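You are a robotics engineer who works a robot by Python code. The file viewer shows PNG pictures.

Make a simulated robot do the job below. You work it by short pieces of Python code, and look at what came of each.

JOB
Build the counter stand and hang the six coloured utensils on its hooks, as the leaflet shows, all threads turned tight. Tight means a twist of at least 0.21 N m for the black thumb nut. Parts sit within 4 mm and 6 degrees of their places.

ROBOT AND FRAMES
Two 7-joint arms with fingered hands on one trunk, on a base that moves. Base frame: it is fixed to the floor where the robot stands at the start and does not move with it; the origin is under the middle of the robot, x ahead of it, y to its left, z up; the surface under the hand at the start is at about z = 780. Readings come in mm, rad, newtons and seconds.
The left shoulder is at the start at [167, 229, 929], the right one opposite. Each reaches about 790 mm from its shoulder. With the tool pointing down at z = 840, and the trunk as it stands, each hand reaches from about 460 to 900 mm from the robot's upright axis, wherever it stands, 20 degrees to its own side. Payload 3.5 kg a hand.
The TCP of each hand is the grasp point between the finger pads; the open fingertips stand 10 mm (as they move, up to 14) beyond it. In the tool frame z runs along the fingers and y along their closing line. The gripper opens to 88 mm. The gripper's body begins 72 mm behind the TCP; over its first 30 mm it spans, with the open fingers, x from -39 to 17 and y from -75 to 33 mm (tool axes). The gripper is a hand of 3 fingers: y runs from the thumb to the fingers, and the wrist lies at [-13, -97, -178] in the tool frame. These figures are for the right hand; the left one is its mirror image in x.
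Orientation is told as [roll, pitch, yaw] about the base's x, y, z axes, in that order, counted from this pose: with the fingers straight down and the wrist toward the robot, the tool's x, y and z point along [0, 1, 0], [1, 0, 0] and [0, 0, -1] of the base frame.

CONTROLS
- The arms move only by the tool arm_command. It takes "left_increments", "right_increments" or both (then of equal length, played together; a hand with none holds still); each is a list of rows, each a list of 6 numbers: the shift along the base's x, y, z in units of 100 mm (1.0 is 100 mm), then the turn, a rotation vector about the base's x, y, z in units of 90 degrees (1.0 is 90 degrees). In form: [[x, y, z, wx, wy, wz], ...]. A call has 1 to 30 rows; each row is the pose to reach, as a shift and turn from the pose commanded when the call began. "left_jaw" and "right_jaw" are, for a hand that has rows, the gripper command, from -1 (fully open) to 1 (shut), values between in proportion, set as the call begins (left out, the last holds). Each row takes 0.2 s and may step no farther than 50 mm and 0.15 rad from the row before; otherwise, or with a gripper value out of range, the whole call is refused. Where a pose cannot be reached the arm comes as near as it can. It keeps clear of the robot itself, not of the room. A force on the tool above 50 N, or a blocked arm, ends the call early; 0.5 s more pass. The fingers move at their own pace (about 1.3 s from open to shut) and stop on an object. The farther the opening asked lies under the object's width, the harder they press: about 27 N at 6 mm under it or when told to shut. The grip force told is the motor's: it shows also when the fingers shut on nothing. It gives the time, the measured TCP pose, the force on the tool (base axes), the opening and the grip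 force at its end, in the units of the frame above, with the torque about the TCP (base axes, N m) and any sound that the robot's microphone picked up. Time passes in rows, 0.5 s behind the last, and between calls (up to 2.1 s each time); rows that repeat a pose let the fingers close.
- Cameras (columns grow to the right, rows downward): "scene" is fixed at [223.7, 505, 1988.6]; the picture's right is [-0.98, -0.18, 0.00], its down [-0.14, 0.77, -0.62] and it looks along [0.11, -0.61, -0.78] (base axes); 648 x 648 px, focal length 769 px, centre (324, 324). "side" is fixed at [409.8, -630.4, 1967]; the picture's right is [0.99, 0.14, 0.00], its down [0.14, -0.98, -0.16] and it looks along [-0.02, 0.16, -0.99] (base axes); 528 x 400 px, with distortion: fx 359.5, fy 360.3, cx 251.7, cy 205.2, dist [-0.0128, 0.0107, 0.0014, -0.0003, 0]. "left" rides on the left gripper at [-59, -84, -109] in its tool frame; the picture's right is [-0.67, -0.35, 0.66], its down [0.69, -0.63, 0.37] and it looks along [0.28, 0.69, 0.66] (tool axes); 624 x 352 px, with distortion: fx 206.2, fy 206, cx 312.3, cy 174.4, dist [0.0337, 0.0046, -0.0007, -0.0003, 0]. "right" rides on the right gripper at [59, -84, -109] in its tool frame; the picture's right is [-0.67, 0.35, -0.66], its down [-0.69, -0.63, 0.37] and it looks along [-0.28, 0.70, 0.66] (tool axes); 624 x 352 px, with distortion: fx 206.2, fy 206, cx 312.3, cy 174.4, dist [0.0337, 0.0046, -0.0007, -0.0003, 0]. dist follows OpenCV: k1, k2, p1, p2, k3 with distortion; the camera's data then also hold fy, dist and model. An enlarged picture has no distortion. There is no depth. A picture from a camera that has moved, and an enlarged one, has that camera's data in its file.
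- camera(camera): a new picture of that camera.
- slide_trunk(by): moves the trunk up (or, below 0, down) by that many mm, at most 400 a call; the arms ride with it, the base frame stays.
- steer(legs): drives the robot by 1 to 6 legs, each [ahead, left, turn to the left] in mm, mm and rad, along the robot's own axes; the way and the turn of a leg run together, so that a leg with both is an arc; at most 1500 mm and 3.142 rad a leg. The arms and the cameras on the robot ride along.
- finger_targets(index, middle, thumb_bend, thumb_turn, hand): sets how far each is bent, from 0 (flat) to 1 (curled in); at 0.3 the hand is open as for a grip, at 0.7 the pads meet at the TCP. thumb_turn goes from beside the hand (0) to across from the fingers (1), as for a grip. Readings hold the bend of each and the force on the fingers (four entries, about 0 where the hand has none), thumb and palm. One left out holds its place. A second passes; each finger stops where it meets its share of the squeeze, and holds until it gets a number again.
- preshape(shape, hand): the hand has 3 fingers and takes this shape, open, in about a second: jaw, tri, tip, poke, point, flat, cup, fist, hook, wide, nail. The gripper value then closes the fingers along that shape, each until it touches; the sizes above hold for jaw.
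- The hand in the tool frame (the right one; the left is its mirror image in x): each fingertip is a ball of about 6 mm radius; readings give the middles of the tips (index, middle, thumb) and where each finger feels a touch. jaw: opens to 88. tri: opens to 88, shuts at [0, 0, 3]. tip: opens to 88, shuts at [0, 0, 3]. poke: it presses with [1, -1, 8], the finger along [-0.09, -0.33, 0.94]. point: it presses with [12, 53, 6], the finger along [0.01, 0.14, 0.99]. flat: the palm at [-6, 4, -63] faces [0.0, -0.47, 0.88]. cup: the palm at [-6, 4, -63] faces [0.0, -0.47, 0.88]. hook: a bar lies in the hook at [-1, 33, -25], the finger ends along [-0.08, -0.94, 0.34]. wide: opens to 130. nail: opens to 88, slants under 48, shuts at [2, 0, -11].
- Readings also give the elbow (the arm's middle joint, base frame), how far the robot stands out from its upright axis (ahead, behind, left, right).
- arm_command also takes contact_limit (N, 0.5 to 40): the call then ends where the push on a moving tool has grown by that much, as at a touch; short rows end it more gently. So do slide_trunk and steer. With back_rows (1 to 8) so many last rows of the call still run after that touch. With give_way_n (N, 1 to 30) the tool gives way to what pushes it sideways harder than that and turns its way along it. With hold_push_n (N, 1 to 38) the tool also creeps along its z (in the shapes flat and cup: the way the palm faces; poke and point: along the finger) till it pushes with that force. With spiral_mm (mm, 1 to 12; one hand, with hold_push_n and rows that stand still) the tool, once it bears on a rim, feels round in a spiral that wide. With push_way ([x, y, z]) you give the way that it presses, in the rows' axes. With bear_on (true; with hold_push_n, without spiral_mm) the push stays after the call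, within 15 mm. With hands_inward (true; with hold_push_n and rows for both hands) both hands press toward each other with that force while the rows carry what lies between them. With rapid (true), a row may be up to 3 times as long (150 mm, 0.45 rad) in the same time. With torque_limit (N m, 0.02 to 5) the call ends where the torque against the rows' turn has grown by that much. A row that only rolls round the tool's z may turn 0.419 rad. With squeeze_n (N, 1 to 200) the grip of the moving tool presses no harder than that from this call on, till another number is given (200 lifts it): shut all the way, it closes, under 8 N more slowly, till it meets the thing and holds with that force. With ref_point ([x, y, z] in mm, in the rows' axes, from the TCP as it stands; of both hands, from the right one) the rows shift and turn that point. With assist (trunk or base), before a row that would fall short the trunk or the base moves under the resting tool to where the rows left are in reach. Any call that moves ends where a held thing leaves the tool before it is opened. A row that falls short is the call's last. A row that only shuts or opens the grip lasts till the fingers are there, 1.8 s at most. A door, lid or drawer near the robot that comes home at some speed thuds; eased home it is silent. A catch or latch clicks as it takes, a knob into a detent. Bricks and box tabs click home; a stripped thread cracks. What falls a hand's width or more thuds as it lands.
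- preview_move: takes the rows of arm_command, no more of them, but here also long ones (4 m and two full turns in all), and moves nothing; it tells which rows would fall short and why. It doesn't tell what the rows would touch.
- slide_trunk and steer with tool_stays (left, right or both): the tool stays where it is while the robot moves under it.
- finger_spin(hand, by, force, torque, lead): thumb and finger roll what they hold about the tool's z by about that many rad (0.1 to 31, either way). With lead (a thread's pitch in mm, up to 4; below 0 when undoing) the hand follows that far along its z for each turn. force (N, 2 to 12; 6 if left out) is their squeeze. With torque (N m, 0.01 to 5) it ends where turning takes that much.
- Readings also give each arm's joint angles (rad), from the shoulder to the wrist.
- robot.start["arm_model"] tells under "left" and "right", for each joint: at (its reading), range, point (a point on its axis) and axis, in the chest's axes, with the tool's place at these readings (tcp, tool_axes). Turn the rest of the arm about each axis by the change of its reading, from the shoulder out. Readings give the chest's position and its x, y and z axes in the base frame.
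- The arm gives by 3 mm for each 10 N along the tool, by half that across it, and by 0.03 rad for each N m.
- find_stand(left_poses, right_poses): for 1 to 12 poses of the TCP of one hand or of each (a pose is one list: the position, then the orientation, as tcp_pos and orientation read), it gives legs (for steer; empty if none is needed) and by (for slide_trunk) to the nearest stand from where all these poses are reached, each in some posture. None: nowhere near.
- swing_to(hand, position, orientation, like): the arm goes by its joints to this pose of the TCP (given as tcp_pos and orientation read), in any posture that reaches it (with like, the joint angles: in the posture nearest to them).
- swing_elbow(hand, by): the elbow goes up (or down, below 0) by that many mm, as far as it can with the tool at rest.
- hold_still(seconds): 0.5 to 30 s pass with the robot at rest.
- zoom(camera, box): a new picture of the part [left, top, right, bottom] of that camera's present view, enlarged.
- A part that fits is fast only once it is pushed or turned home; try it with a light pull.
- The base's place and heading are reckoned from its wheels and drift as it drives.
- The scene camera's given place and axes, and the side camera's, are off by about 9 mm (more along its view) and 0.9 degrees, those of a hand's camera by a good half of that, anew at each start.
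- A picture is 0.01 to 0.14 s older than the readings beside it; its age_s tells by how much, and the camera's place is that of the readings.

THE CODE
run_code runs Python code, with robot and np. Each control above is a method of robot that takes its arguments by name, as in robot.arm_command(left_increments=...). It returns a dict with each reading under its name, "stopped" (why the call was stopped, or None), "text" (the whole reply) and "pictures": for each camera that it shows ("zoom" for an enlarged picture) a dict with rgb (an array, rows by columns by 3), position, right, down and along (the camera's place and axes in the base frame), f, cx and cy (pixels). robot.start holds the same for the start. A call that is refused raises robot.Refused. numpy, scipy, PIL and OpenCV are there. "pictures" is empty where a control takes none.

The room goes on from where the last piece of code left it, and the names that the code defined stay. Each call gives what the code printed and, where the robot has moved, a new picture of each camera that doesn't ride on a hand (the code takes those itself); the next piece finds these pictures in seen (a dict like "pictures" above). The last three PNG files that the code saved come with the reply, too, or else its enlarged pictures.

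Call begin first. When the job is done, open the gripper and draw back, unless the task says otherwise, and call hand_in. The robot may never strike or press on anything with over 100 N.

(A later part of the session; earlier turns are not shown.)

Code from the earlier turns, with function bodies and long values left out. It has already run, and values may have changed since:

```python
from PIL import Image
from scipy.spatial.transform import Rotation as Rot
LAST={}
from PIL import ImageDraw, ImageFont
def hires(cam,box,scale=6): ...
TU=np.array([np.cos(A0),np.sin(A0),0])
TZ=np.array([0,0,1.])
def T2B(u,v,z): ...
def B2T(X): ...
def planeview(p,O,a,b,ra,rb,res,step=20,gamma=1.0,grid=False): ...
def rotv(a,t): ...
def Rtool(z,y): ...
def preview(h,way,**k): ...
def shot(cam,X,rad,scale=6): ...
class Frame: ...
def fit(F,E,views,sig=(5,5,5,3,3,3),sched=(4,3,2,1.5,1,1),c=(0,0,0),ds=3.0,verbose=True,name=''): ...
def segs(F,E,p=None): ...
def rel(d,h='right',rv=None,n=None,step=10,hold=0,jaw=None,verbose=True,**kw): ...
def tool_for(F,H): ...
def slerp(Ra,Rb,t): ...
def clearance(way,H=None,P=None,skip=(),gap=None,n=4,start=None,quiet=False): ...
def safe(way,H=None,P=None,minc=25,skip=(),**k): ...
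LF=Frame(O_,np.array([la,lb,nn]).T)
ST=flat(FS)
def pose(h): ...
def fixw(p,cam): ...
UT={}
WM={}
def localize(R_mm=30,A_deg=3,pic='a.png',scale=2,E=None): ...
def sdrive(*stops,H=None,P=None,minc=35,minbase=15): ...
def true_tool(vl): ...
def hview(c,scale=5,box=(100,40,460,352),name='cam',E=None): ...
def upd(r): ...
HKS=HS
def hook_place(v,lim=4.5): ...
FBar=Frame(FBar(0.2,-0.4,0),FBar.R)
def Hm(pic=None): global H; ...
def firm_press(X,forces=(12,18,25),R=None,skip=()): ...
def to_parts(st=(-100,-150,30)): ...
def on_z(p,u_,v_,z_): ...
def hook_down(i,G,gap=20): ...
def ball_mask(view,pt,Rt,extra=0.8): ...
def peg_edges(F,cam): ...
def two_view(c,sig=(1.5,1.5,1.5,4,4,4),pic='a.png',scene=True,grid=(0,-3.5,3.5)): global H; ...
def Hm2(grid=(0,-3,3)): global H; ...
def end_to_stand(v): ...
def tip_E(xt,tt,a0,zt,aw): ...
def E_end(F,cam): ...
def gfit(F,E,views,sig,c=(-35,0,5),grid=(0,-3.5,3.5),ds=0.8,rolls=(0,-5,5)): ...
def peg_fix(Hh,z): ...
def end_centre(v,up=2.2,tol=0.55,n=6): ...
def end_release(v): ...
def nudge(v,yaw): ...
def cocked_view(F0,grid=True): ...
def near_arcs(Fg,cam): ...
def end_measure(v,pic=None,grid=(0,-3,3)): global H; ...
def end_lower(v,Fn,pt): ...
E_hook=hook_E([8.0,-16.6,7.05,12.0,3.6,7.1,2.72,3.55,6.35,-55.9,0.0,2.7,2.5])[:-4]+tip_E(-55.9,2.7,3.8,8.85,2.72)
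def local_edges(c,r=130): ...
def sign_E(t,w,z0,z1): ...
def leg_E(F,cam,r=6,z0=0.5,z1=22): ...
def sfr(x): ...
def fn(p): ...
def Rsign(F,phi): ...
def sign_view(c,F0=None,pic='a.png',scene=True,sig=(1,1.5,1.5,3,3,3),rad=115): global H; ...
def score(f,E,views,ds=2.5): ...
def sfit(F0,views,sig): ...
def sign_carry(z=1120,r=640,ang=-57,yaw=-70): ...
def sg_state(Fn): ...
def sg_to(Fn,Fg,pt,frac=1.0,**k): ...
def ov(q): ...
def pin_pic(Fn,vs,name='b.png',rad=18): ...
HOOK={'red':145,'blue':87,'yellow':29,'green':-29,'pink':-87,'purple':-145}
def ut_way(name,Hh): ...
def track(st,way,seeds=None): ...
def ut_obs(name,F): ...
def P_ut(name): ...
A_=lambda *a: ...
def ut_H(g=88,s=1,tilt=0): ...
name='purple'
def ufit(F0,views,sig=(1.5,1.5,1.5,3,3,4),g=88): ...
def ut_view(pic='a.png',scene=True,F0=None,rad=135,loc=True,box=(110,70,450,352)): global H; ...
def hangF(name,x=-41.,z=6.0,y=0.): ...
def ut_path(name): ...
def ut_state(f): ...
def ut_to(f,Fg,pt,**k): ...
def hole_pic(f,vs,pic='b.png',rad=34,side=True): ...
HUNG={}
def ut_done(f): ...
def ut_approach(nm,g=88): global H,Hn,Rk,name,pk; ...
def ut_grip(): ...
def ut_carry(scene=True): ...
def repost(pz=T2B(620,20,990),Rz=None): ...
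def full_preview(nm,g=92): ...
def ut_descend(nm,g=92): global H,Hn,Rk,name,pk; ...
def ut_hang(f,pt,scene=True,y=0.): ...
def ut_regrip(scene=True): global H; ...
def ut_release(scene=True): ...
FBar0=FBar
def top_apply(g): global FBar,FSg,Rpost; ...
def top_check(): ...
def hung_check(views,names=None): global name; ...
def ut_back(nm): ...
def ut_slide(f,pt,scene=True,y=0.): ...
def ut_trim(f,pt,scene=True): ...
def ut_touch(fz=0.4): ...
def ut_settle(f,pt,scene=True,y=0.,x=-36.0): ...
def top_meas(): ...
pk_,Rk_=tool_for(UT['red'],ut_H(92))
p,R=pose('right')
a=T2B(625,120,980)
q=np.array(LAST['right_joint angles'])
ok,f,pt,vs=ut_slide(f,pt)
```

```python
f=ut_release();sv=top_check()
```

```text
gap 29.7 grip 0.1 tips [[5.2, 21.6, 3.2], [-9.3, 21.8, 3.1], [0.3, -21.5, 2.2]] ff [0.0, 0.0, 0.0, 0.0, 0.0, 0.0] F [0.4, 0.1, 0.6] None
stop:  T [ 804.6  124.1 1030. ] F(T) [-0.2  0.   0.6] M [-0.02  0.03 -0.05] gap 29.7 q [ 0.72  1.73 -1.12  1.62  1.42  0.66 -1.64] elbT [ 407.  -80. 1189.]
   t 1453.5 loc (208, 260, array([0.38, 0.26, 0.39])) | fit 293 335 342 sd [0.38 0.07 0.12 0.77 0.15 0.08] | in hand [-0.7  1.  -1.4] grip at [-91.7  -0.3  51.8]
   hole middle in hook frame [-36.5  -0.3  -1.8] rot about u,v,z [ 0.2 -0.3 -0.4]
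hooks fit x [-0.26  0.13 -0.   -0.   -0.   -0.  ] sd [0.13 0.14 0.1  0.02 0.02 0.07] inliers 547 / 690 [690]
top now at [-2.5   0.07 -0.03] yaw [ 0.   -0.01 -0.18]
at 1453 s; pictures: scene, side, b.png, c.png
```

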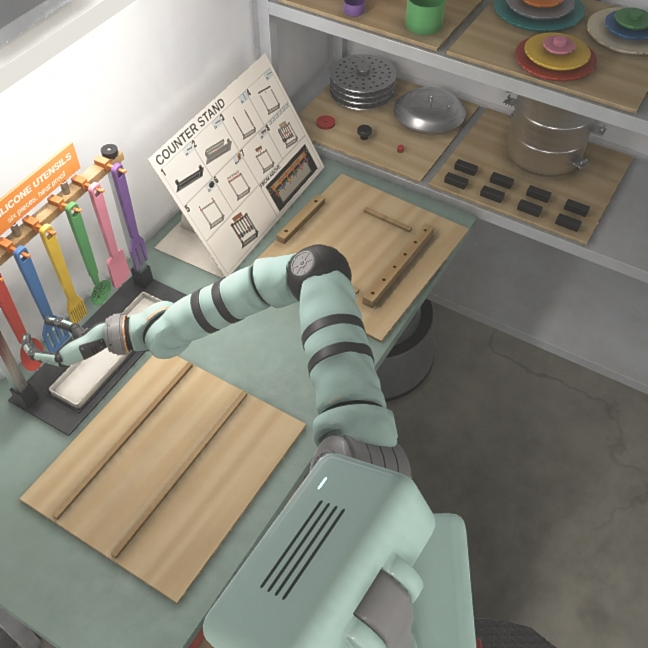

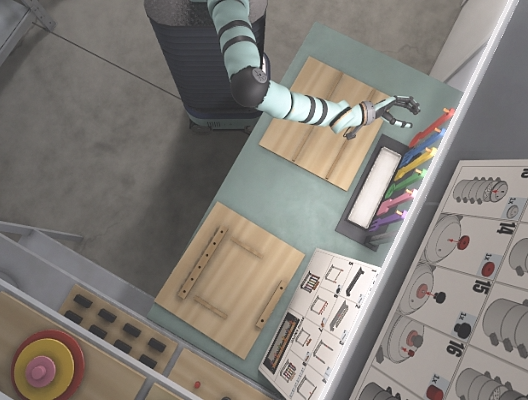

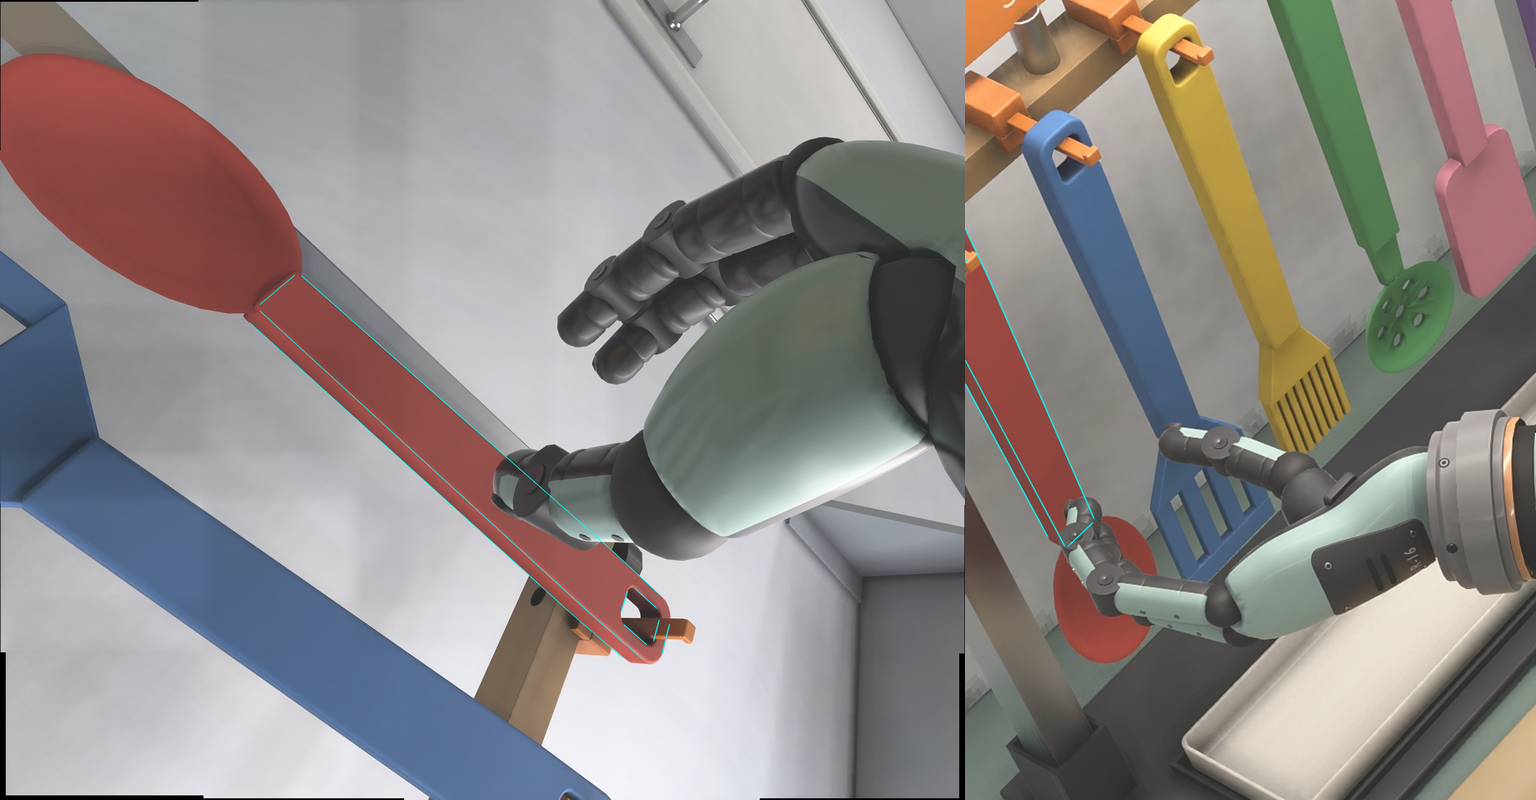

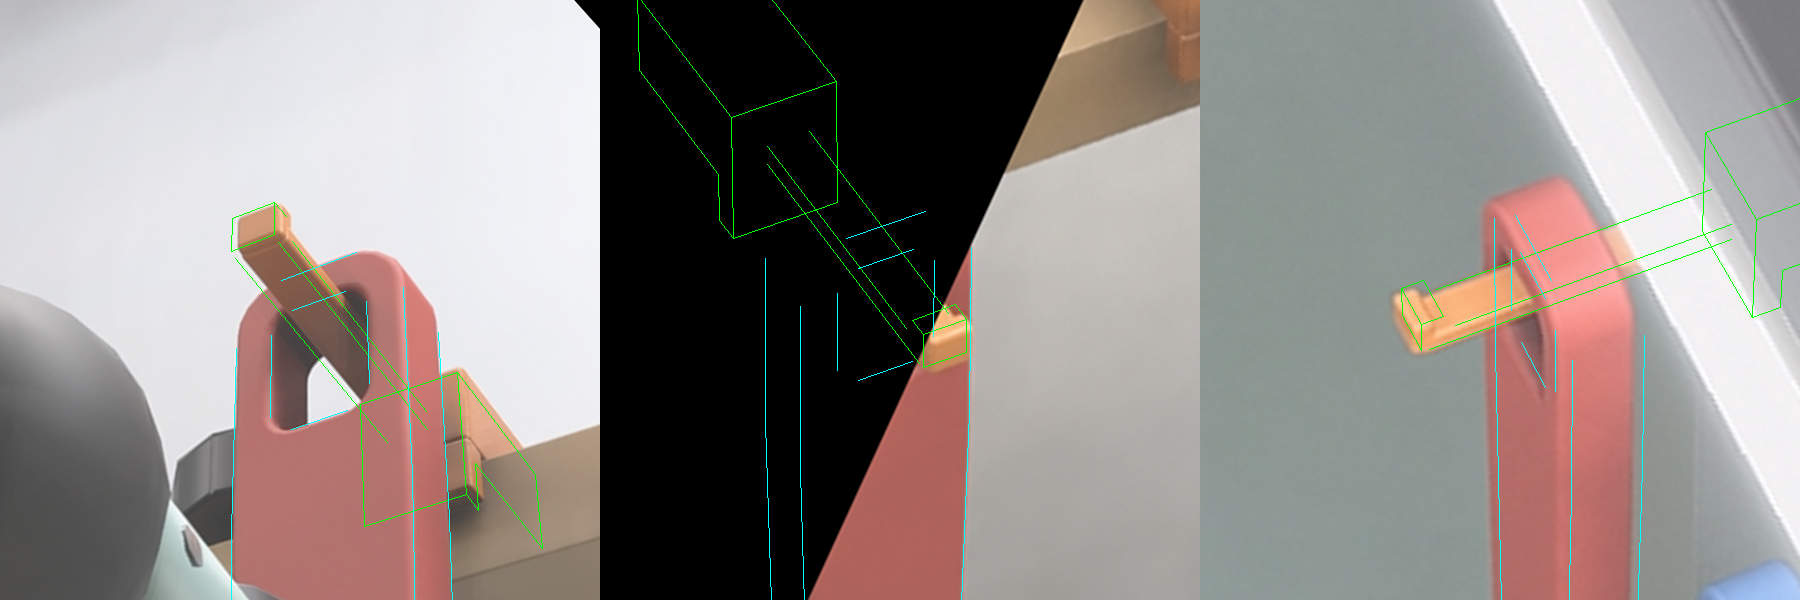

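```python
def push_pose(hv,back=10,yaw=20):
    K=HKS[hv];R=rotv(TZ,np.radians(yaw))@Rtool(FBar.u,FBar.v);th=np.array(LAST['right_fingertips'][2])*[0,1,0]+[0,0,3]
    return K(-55.9-6-back,0,6.2)-R@th,R
for hv in(-29,-87):
    pq,Rq=push_pose(hv,12);p,R=pose('right')
    way=[(p-TU*40,R),(pq-TU*45,Rq),(pq,Rq)]
    clearance(way,n=4);print(clearance([push_pose(hv,-4)],start=(pq,Rq),skip=('arm%d'%hv,),n=5));print(preview('right',way+[push_pose(hv,-4)]))
```

```text
clearance [('arm-29', (11.3, 'hand2', np.float64(3.0))), ('h_green', (27.3, 'hand2', np.float64(3.0))), ('arm29', (31.1, 'hand0', np.float64(3.0))), ('h_yellow', (42.4, 'hand0', np.float64(3.0)))]
clearance [('h_green', (11.3, 'hand2', np.float64(1.0))), ('arm29', (18.4, 'hand0', np.float64(1.0))), ('h_yellow', (26.8, 'hand0', np.float64(1.0))), ('hk-29', (35.3, 'hand2', np.float64(1.0))), ('arm-87', (38.2, 'hand7', np.float64(1.0)))]
11.3
every row is in reach
right fingertips at the last pose, as now bent (base frame): [[769.0, -274.0, 1123.0], [768.0, -274.0, 1137.0], [770.0, -318.0, 1128.0]]
clearance [('arm-87', (11.3, 'hand2', np.float64(3.0))), ('h_pink', (27.2, 'hand2', np.float64(3.0))), ('arm-29', (30.1, 'hand0', np.float64(3.0))), ('h_green', (41.6, 'hand0', np.float64(3.0)))]
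clearance [('h_pink', (11.2, 'hand2', np.float64(1.0))), ('arm-29', (17.3, 'hand0', np.float64(1.0))), ('h_green', (25.8, 'hand0', np.float64(1.0))), ('hk-87', (35.3, 'hand2', np.float64(1.0))), ('arm-145', (40.1, 'hand7', np.float64(1.0)))]
11.2
right hand would fall short: row 8, 9, 10 (row 8: the arm is stretched; short by 9.0 mm and 0.0 rad; no clear posture reaches the last pose from here; it does with the base 0.0 mm ahead and -100.0 to the left; it does with the tool turned by [0.0, 0.0, -0.524] rad about the base axes; with assist the robot looks for a place from which the rows are in reach)
right fingertips at the last pose, as now bent (base frame): [[751.0, -328.0, 1123.0], [750.0, -328.0, 1137.0], [752.0, -372.0, 1128.0]]
at 1453 s; pictures: scene, side
```

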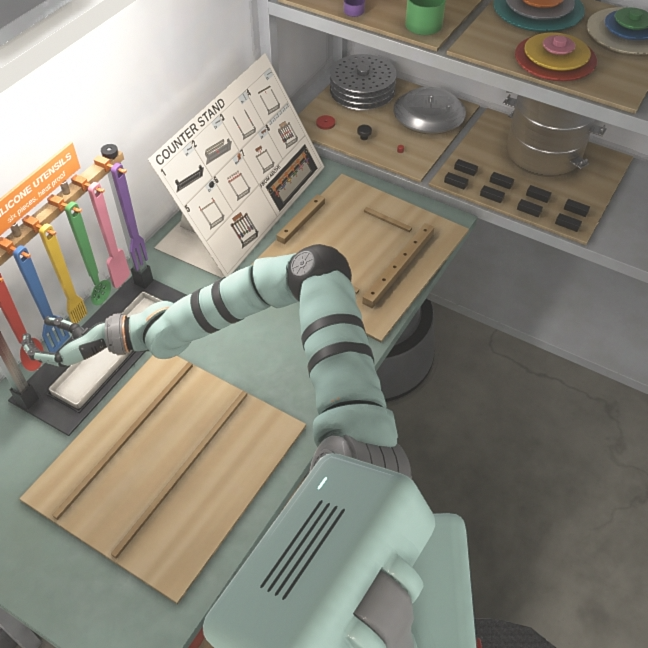

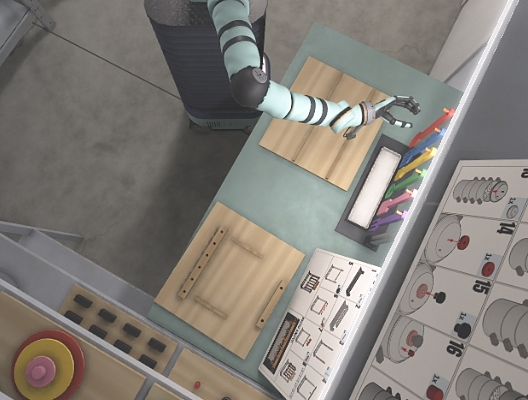

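```python
p,R=pose('right');safe([(p-TU*50+TZ*40,R)],minc=20)
sdrive((38,200,None));localize(R_mm=15,A_deg=1.5)
pq,Rq=push_pose(-29,12);p,R=pose('right')
safe([(pq-TU*50,Rq),(pq,Rq)],minc=8,step=15,ang=0.08,hold=1)
def push_look(hv,pic='a.png'):
    global name
    vl=hview(HKS[hv](-50,0,0),name='cam',box=(100,40,460,352),scale=5);pt,Rt=true_tool(vl)
    th=pt+Rt@np.array(LAST['right_fingertips'][2]);print('thumb ball in hook frame',HKS[hv].inv(th[None])[0].round(1))
    c=HKS[hv](-56,0,6);ims=[]
    for v in(vl,shot('scene',c,45,6),shot('side',c,45,6)):
        ray=c-v['position'];ray/=np.linalg.norm(ray);e1=np.cross(ray,TZ);e1/=np.linalg.norm(e1);e2=np.cross(e1,ray);rad=34;res=600/68
        I=planeview(v,c,e1,e2,(-rad,rad),(rad,-rad),res,step=0,gamma=0.7);d=ImageDraw.Draw(I)
        def pr(X):
            X=np.atleast_2d(X);D=X-v['position'];Y=v['position']+D*(((c-v['position'])@ray)/(D@ray))[:,None]-c;return [((y@e1+rad)*res,(rad-y@e2)*res) for y in Y]
        for s_ in segs(HKS[hv],E_hook,v): d.line(pr(np.array(s_)),fill='lime')
        d.line(pr([th+6*(np.cos(t)*e1+np.sin(t)*e2) for t in np.linspace(0,6.3,30)]),fill='cyan');ims.append(I)
    I=Image.new('RGB',(1800,600))
    for k,i in enumerate(ims): I.paste(i,(k*600,0))
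    I.save(pic);return th,vl
th,vl=push_look(-29,'b.png')
```

```text
stop:  T [ 755.8  124.1 1067.9] F(T) [-0.2 -0.7  0.5] M [-0.   -0.02  0.02] gap 29.7 q [ 0.68  1.95 -1.11  1.88  1.58  0.73 -1.77] elbT [ 372.  -96. 1242.]
drive clearance [('base/table', 69), ('arm145', 93), ('arm87', 93), ('arm29', 94)]
drive None [ 41.1 202.2  29.2] [550.0, 257.0, 460.0, 600.0]
localize: peak 2.6, inliers 833/1185, dz -1.0, sd [0.14 0.04 0.06] hand moved by [ 1.4 -1.1  0. ] turn 0.03 base [ 42.3 200.6  29.2]
stop:  T [ 820.8  -33.1 1129.8] F(T) [-0.6 -0.6 -0.4] M [ 0.01 -0.04  0.02] gap 29.7 q [ 0.77  1.76 -0.96  1.2   0.27  1.02 -0.6 ] elbT [ 408. -204. 1203.]
cam fit x [-0.86 -2.02 -0.35 -0.15 -0.38 -0.06] sd [0.27 0.12 0.14 0.04 0.05 0.05] inliers 1308 / 1665 [1665]
thumb ball in hook frame [-72.3   2.7   5.6]
at 1458 s; pictures: scene, side, a.png, b.png
```

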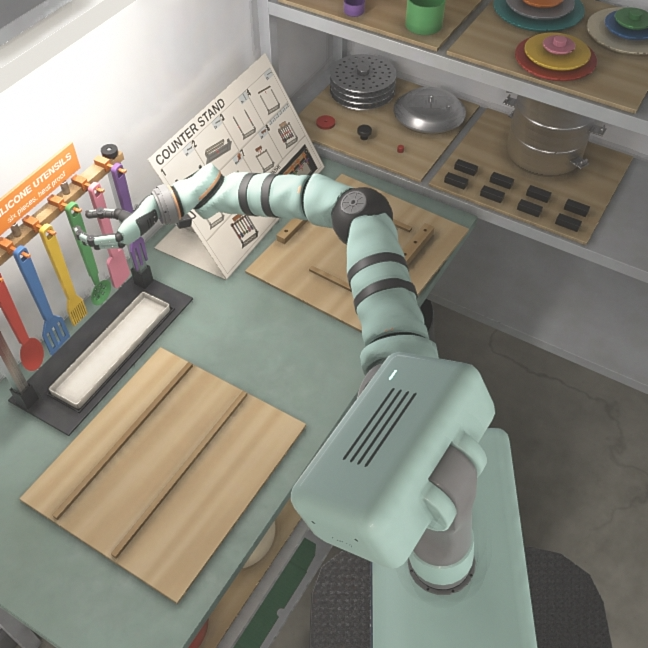

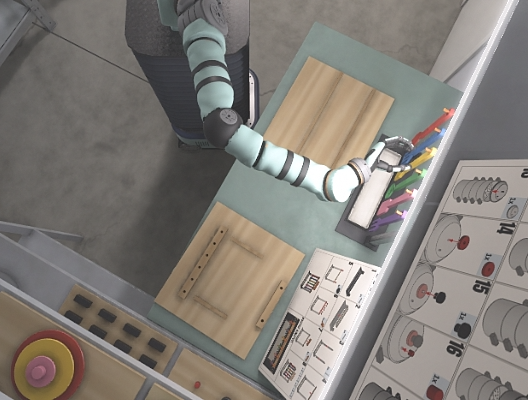

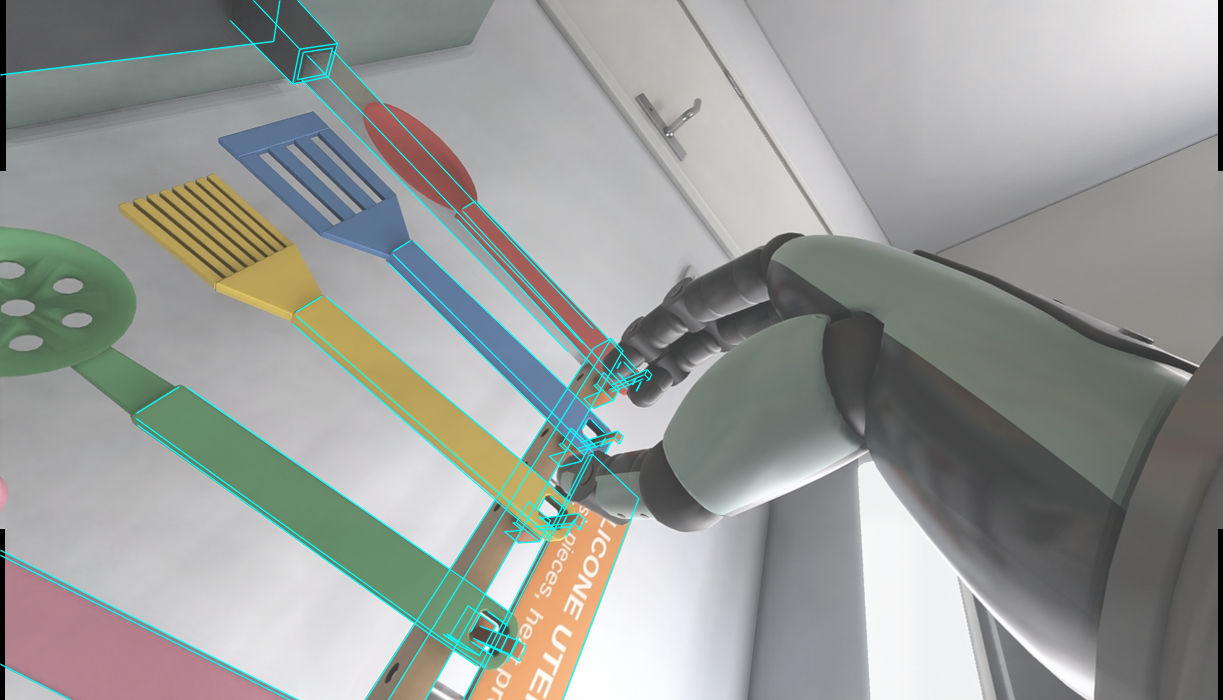

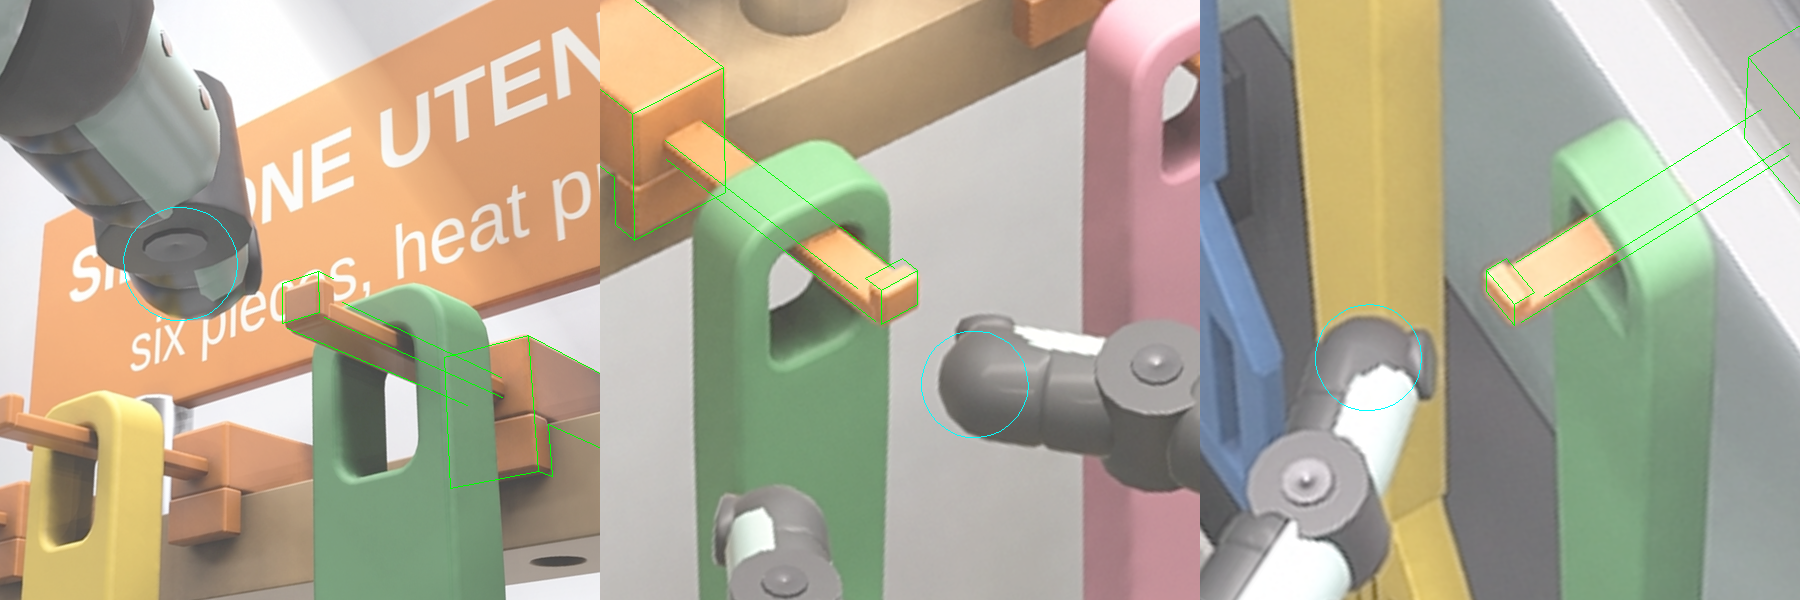

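```python
K=HKS[-29]
r=rel(K.R@np.array([7.5,-1.0,0.4]),n=4,hold=2,contact_limit=2)
def top_meas(rng=(3.5,2.5,2,1.5,1,0.8),g0=None):
    sv=shot('scene',FBar(-20,-40,0),175,5);best=None
    for du in(0,1.5,3):
        g=fit(Frame(FBar.u*du,np.eye(3)),WM['hooks'],[sv],sig=(2,2,0.1,0.02,0.02,0.3),c=FBar.O,sched=(1.5,1,0.8),ds=2,verbose=False)
        if best is None or g.n>best.n: best=g
    g=best;d=FBar0.inv((g.O+g.R@FBar.O)[None])[0];yw=Rot.from_matrix(FBar0.R.T@g.R@FBar.R).as_rotvec(degrees=True)[2]
    print('t %.0f top'%LAST['time_s'],d.round(2),'yaw %.2f'%yw,g.n,g.ntot);return g,d
for k in range(11):
    r=rel(K.u*1.0,n=2,hold=3,contact_limit=3,verbose=False);fm=B2T(np.array(r.get('right_mean force',r['right_wrist_force'])));print(B2T(pose('right')[0]).round(1),fm.round(2),r['right_finger forces'],r['stopped'],end=' ')
    g,d=top_meas()
    if d[0]>0.2 or fm[0]<-2.5 or r['stopped']: break
th,vl=push_look(-29,'b.png')
```

```text
stop:  T [ 827.1  -34.5 1129.9] F(T) [-0.5  0.2  0.5] M [ 0.01 -0.01 -0.01] gap 29.7 q [ 0.79  1.74 -0.96  1.16  0.23  1.02 -0.57] elbT [ 408. -201. 1197.]
[ 827.2  -34.5 1129.8] [-0.05  0.23  0.36] [0.0, 0.0, 0.1, 0.0, 0.0, 0.0] None t 1461 top [-2.46  0.04 -0.03] yaw -0.20 538 690
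[ 829.4  -33.9 1130.3] [ 0.04 -0.35  0.04] [0.0, 0.0, 0.0, 0.0, 0.1, 0.0] None t 1462 top [-2.47  0.03 -0.03] yaw -0.21 539 691
[ 829.5  -33.8 1130.8] [-0.23 -0.01  0.09] [0.0, 0.0, 0.1, 0.1, 0.0, 0.0] None t 1463 top [-2.46  0.02 -0.03] yaw -0.20 537 691
[ 830.6  -33.1 1129.8] [-0.53 -0.29  0.31] [0.0, 0.0, 0.0, 0.0, 0.1, 0.0] None t 1464 top [-1.28 -0.04 -0.03] yaw -0.26 551 686
[ 832.4  -34.5 1130.3] [-0.25  0.03  0.11] [0.1, 0.1, 0.1, 0.0, 0.2, 0.1] None t 1466 top [-0.43  0.   -0.03] yaw -0.17 568 684
[ 834.1  -35.3 1130.3] [-0.23 -0.   -0.44] [0.0, 0.0, 0.0, 0.0, 0.2, 0.0] None t 1467 top [ 1.03 -0.07 -0.03] yaw -0.16 582 684
cam fit x [ 1.68 -2.55 -0.63  0.09  0.12  0.02] sd [0.25 0.12 0.14 0.04 0.06 0.05] inliers 1268 / 1633 [1633]
thumb ball in hook frame [-63.1   1.9   6.2]
at 1467 s; pictures: scene, side, b.png
```

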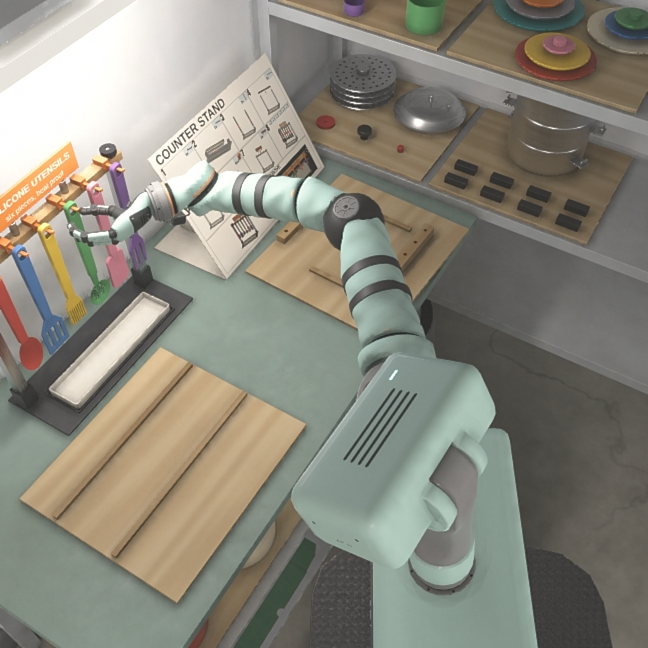

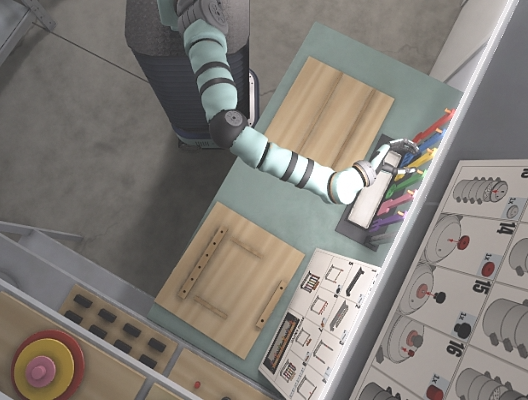

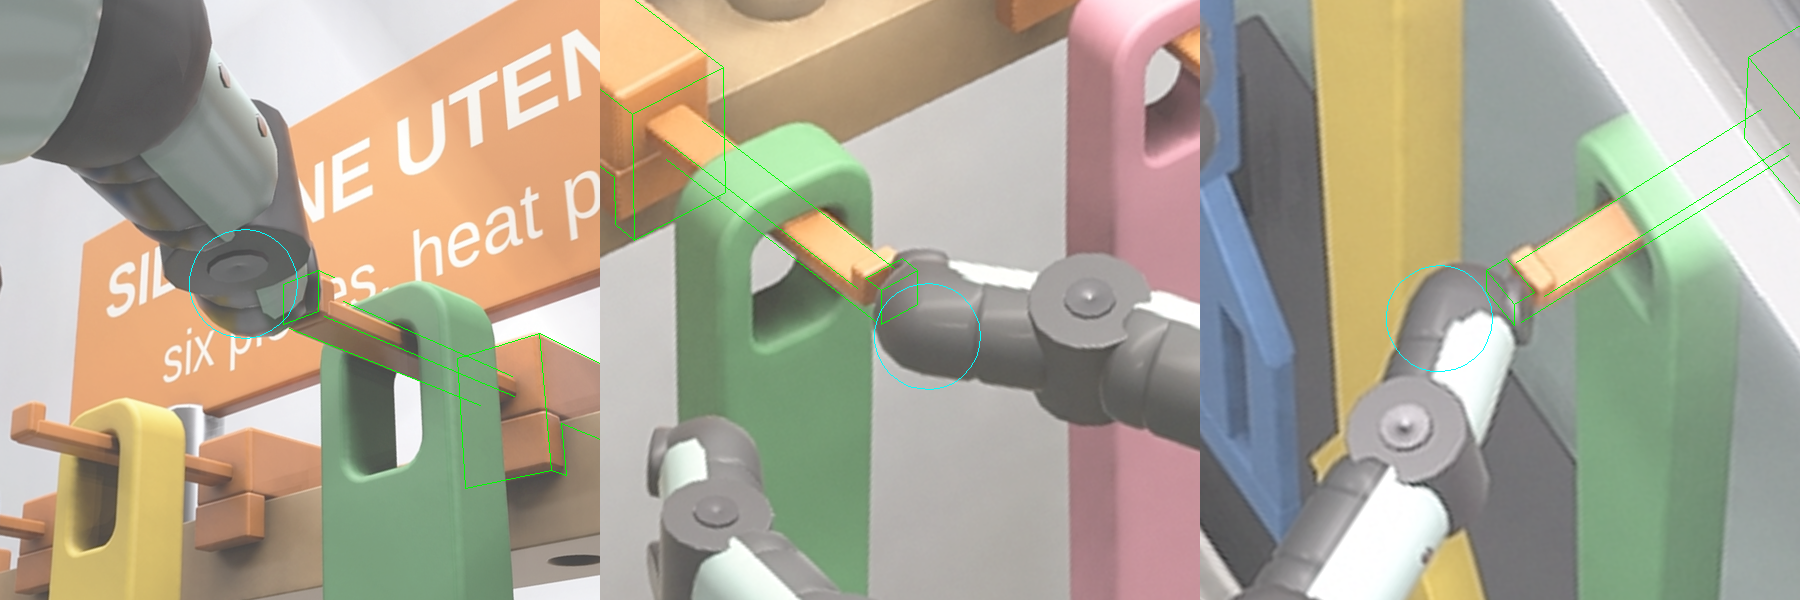

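```python
for k in range(5):
    r=rel(-K.u*1.2,n=3,hold=2,verbose=False);print(B2T(pose('right')[0]).round(1),r['right_finger forces'],end=' ');g,d=top_meas()
r=rel(-K.u*40,step=10,hold=1)
for k in range(2):
    upd(robot.hold_still(seconds=6));g,d=top_meas()
top_apply(g)
th,vl=push_look(-29,'b.png')
```

```text
[ 832.5  -34.2 1130.4] [0.1, 0.1, 0.0, 0.0, 0.0, 0.1] t 1468 top [-1.63 -0.3  -0.03] yaw -0.63 557 678
[ 831.6  -35.3 1130.7] [0.0, 0.0, 0.0, 0.0, 0.3, 0.0] t 1469 top [-1.33  0.02 -0.03] yaw -0.19 554 689
[ 829.5  -33.4 1130.9] [0.1, 0.0, 0.0, 0.0, 0.0, 0.0] t 1470 top [-2.5   0.06 -0.03] yaw -0.20 529 689
[ 828.   -34.  1129.8] [0.1, 0.1, 0.0, 0.1, 0.0, 0.0] t 1471 top [-2.54  0.04 -0.03] yaw -0.22 528 690
[ 829.2  -34.9 1129.6] [0.0, 0.0, 0.0, 0.0, 0.1, 0.1] t 1472 top [-2.56  0.04 -0.03] yaw -0.21 535 691
stop:  T [ 787.5  -37.8 1130.1] F(T) [-0.8 -0.3 -0.3] M [ 0.01  0.01 -0.01] gap 30.1 q [ 0.64  1.9  -0.97  1.39  0.49  1.02 -0.76] elbT [ 378. -217. 1232.]
t 1480 top [-2.55  0.03 -0.03] yaw -0.22 539 690
t 1486 top [-2.55  0.05 -0.03] yaw -0.22 537 691
top now at [-2.55  0.05 -0.03] yaw [ 0.   -0.01 -0.22]
cam fit x [-0.06 -2.47 -0.21 -0.12 -0.23 -0.04] sd [0.31 0.11 0.14 0.04 0.06 0.06] inliers 1271 / 1624 [1624]
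thumb ball in hook frame [-106.2    1.1    6.4]
at 1486 s; pictures: scene, side, b.png
```

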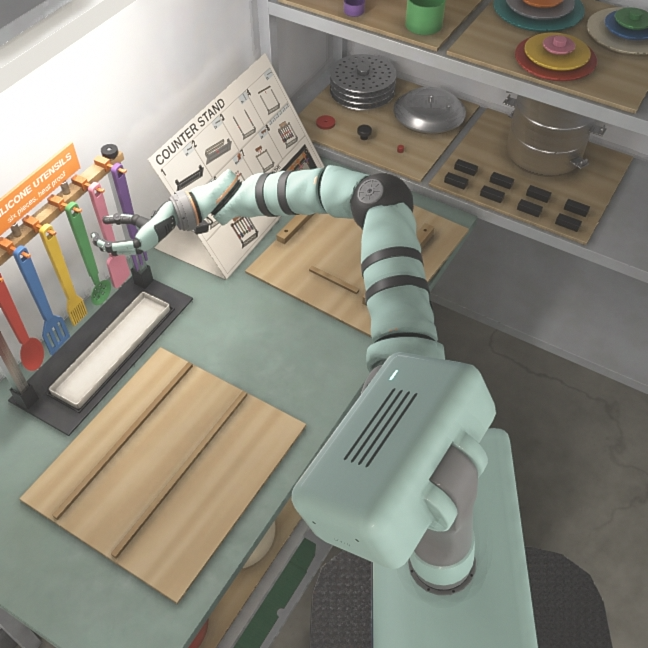

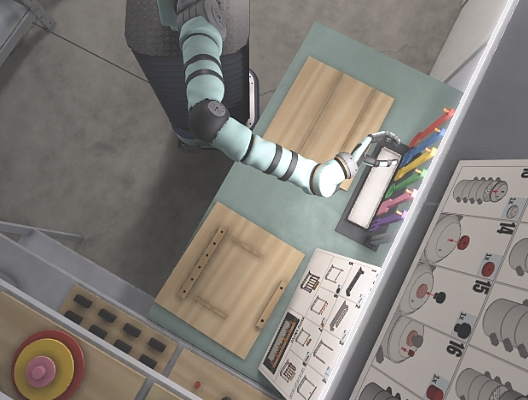

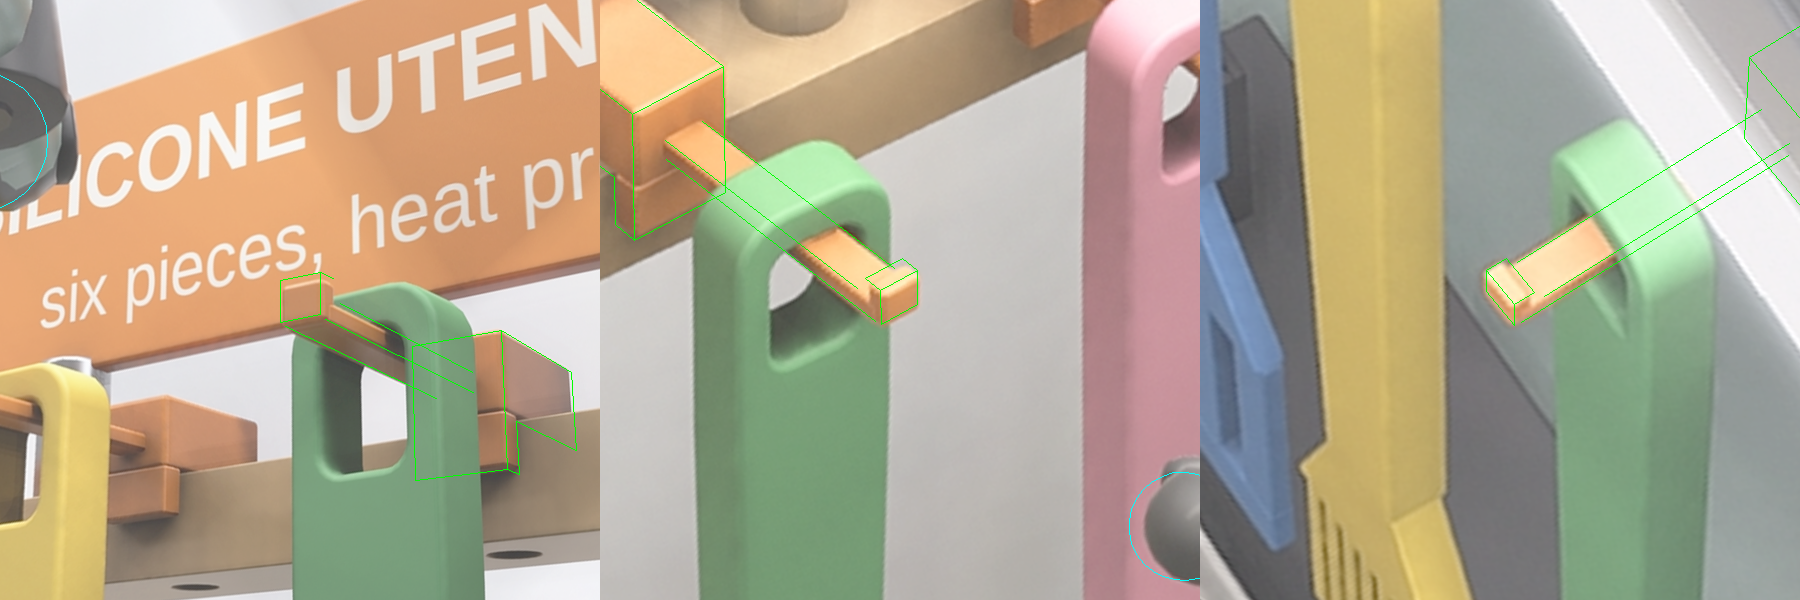

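```python
sv=shot('scene',FBar(-30,0,-90),230,5)
hung_check([sv,ball_mask(dict(vl),*true_tool(vl),1.5)])
def abs_state():
    for n_,f in HUNG.items():
        c=ST.inv(f(0,0,-4.45)[None])[0]-np.array([0,HOOK[n_],1125.1]);m=ST.inv(f(-110,0,-4.45)[None])[0]-np.array([0,HOOK[n_],1125.1-110]);print(n_,'from base: hole',c.round(1),'middle',m.round(1))
abs_state()
qs=fixw(hires('scene',(255,135,325,215),6),'scene')
I=planeview(qs,LF.O,LF.R[:,0],LF.R[:,1],(200,430),(130,0),7,step=10);I.save('a.png')
```

```text
purple 283 291 [0.38 0.41 0.43 0.59 0.22 0.22]   hole middle in hook frame [-37.6   1.3  -2.1] rot about u,v,z [-0.  -0.6  1.8]
pink 291 318 [0.32 0.14 0.18 0.61 0.2  0.18]   hole middle in hook frame [-36.9   1.1  -2.1] rot about u,v,z [ 0.  -0.5  1.5]
green 454 480 [0.18 0.1  0.13 0.51 0.12 0.09]   hole middle in hook frame [-36.7   0.1  -2.2] rot about u,v,z [ 0.1 -0.5 -1.7]
yellow 538 571 [0.16 0.11 0.12 0.49 0.08 0.07]   hole middle in hook frame [-36.7   0.6  -2.2] rot about u,v,z [ 0.  -0.5 -0.3]
blue 479 584 [0.17 0.11 0.1  0.47 0.07 0.07]   hole middle in hook frame [-36.3  -0.3  -2.2] rot about u,v,z [ 0.1 -0.5  0.5]
red 396 477 [0.19 0.15 0.12 0.47 0.08 0.09]   hole middle in hook frame [-36.5  -0.3  -2. ] rot about u,v,z [-0.  -0.4 -0.3]
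purple from base: hole [-40.8  -0.3  -2.1] middle [-39.7  -0.3  -2.1]
pink from base: hole [-39.8  -0.7  -2.2] middle [-38.9  -0.7  -2.2]
green from base: hole [-39.3  -2.7  -2.2] middle [-38.4  -2.5  -2.2]
yellow from base: hole [-39.1  -0.3  -2.2] middle [-38.2  -0.3  -2.2]
blue from base: hole [-38.5  -1.3  -2.2] middle [-37.6  -1.1  -2.2]
red from base: hole [-38.5  -0.9  -2. ] middle [-37.7  -1.   -2. ]
at 1486 s; pictures: a.png
```

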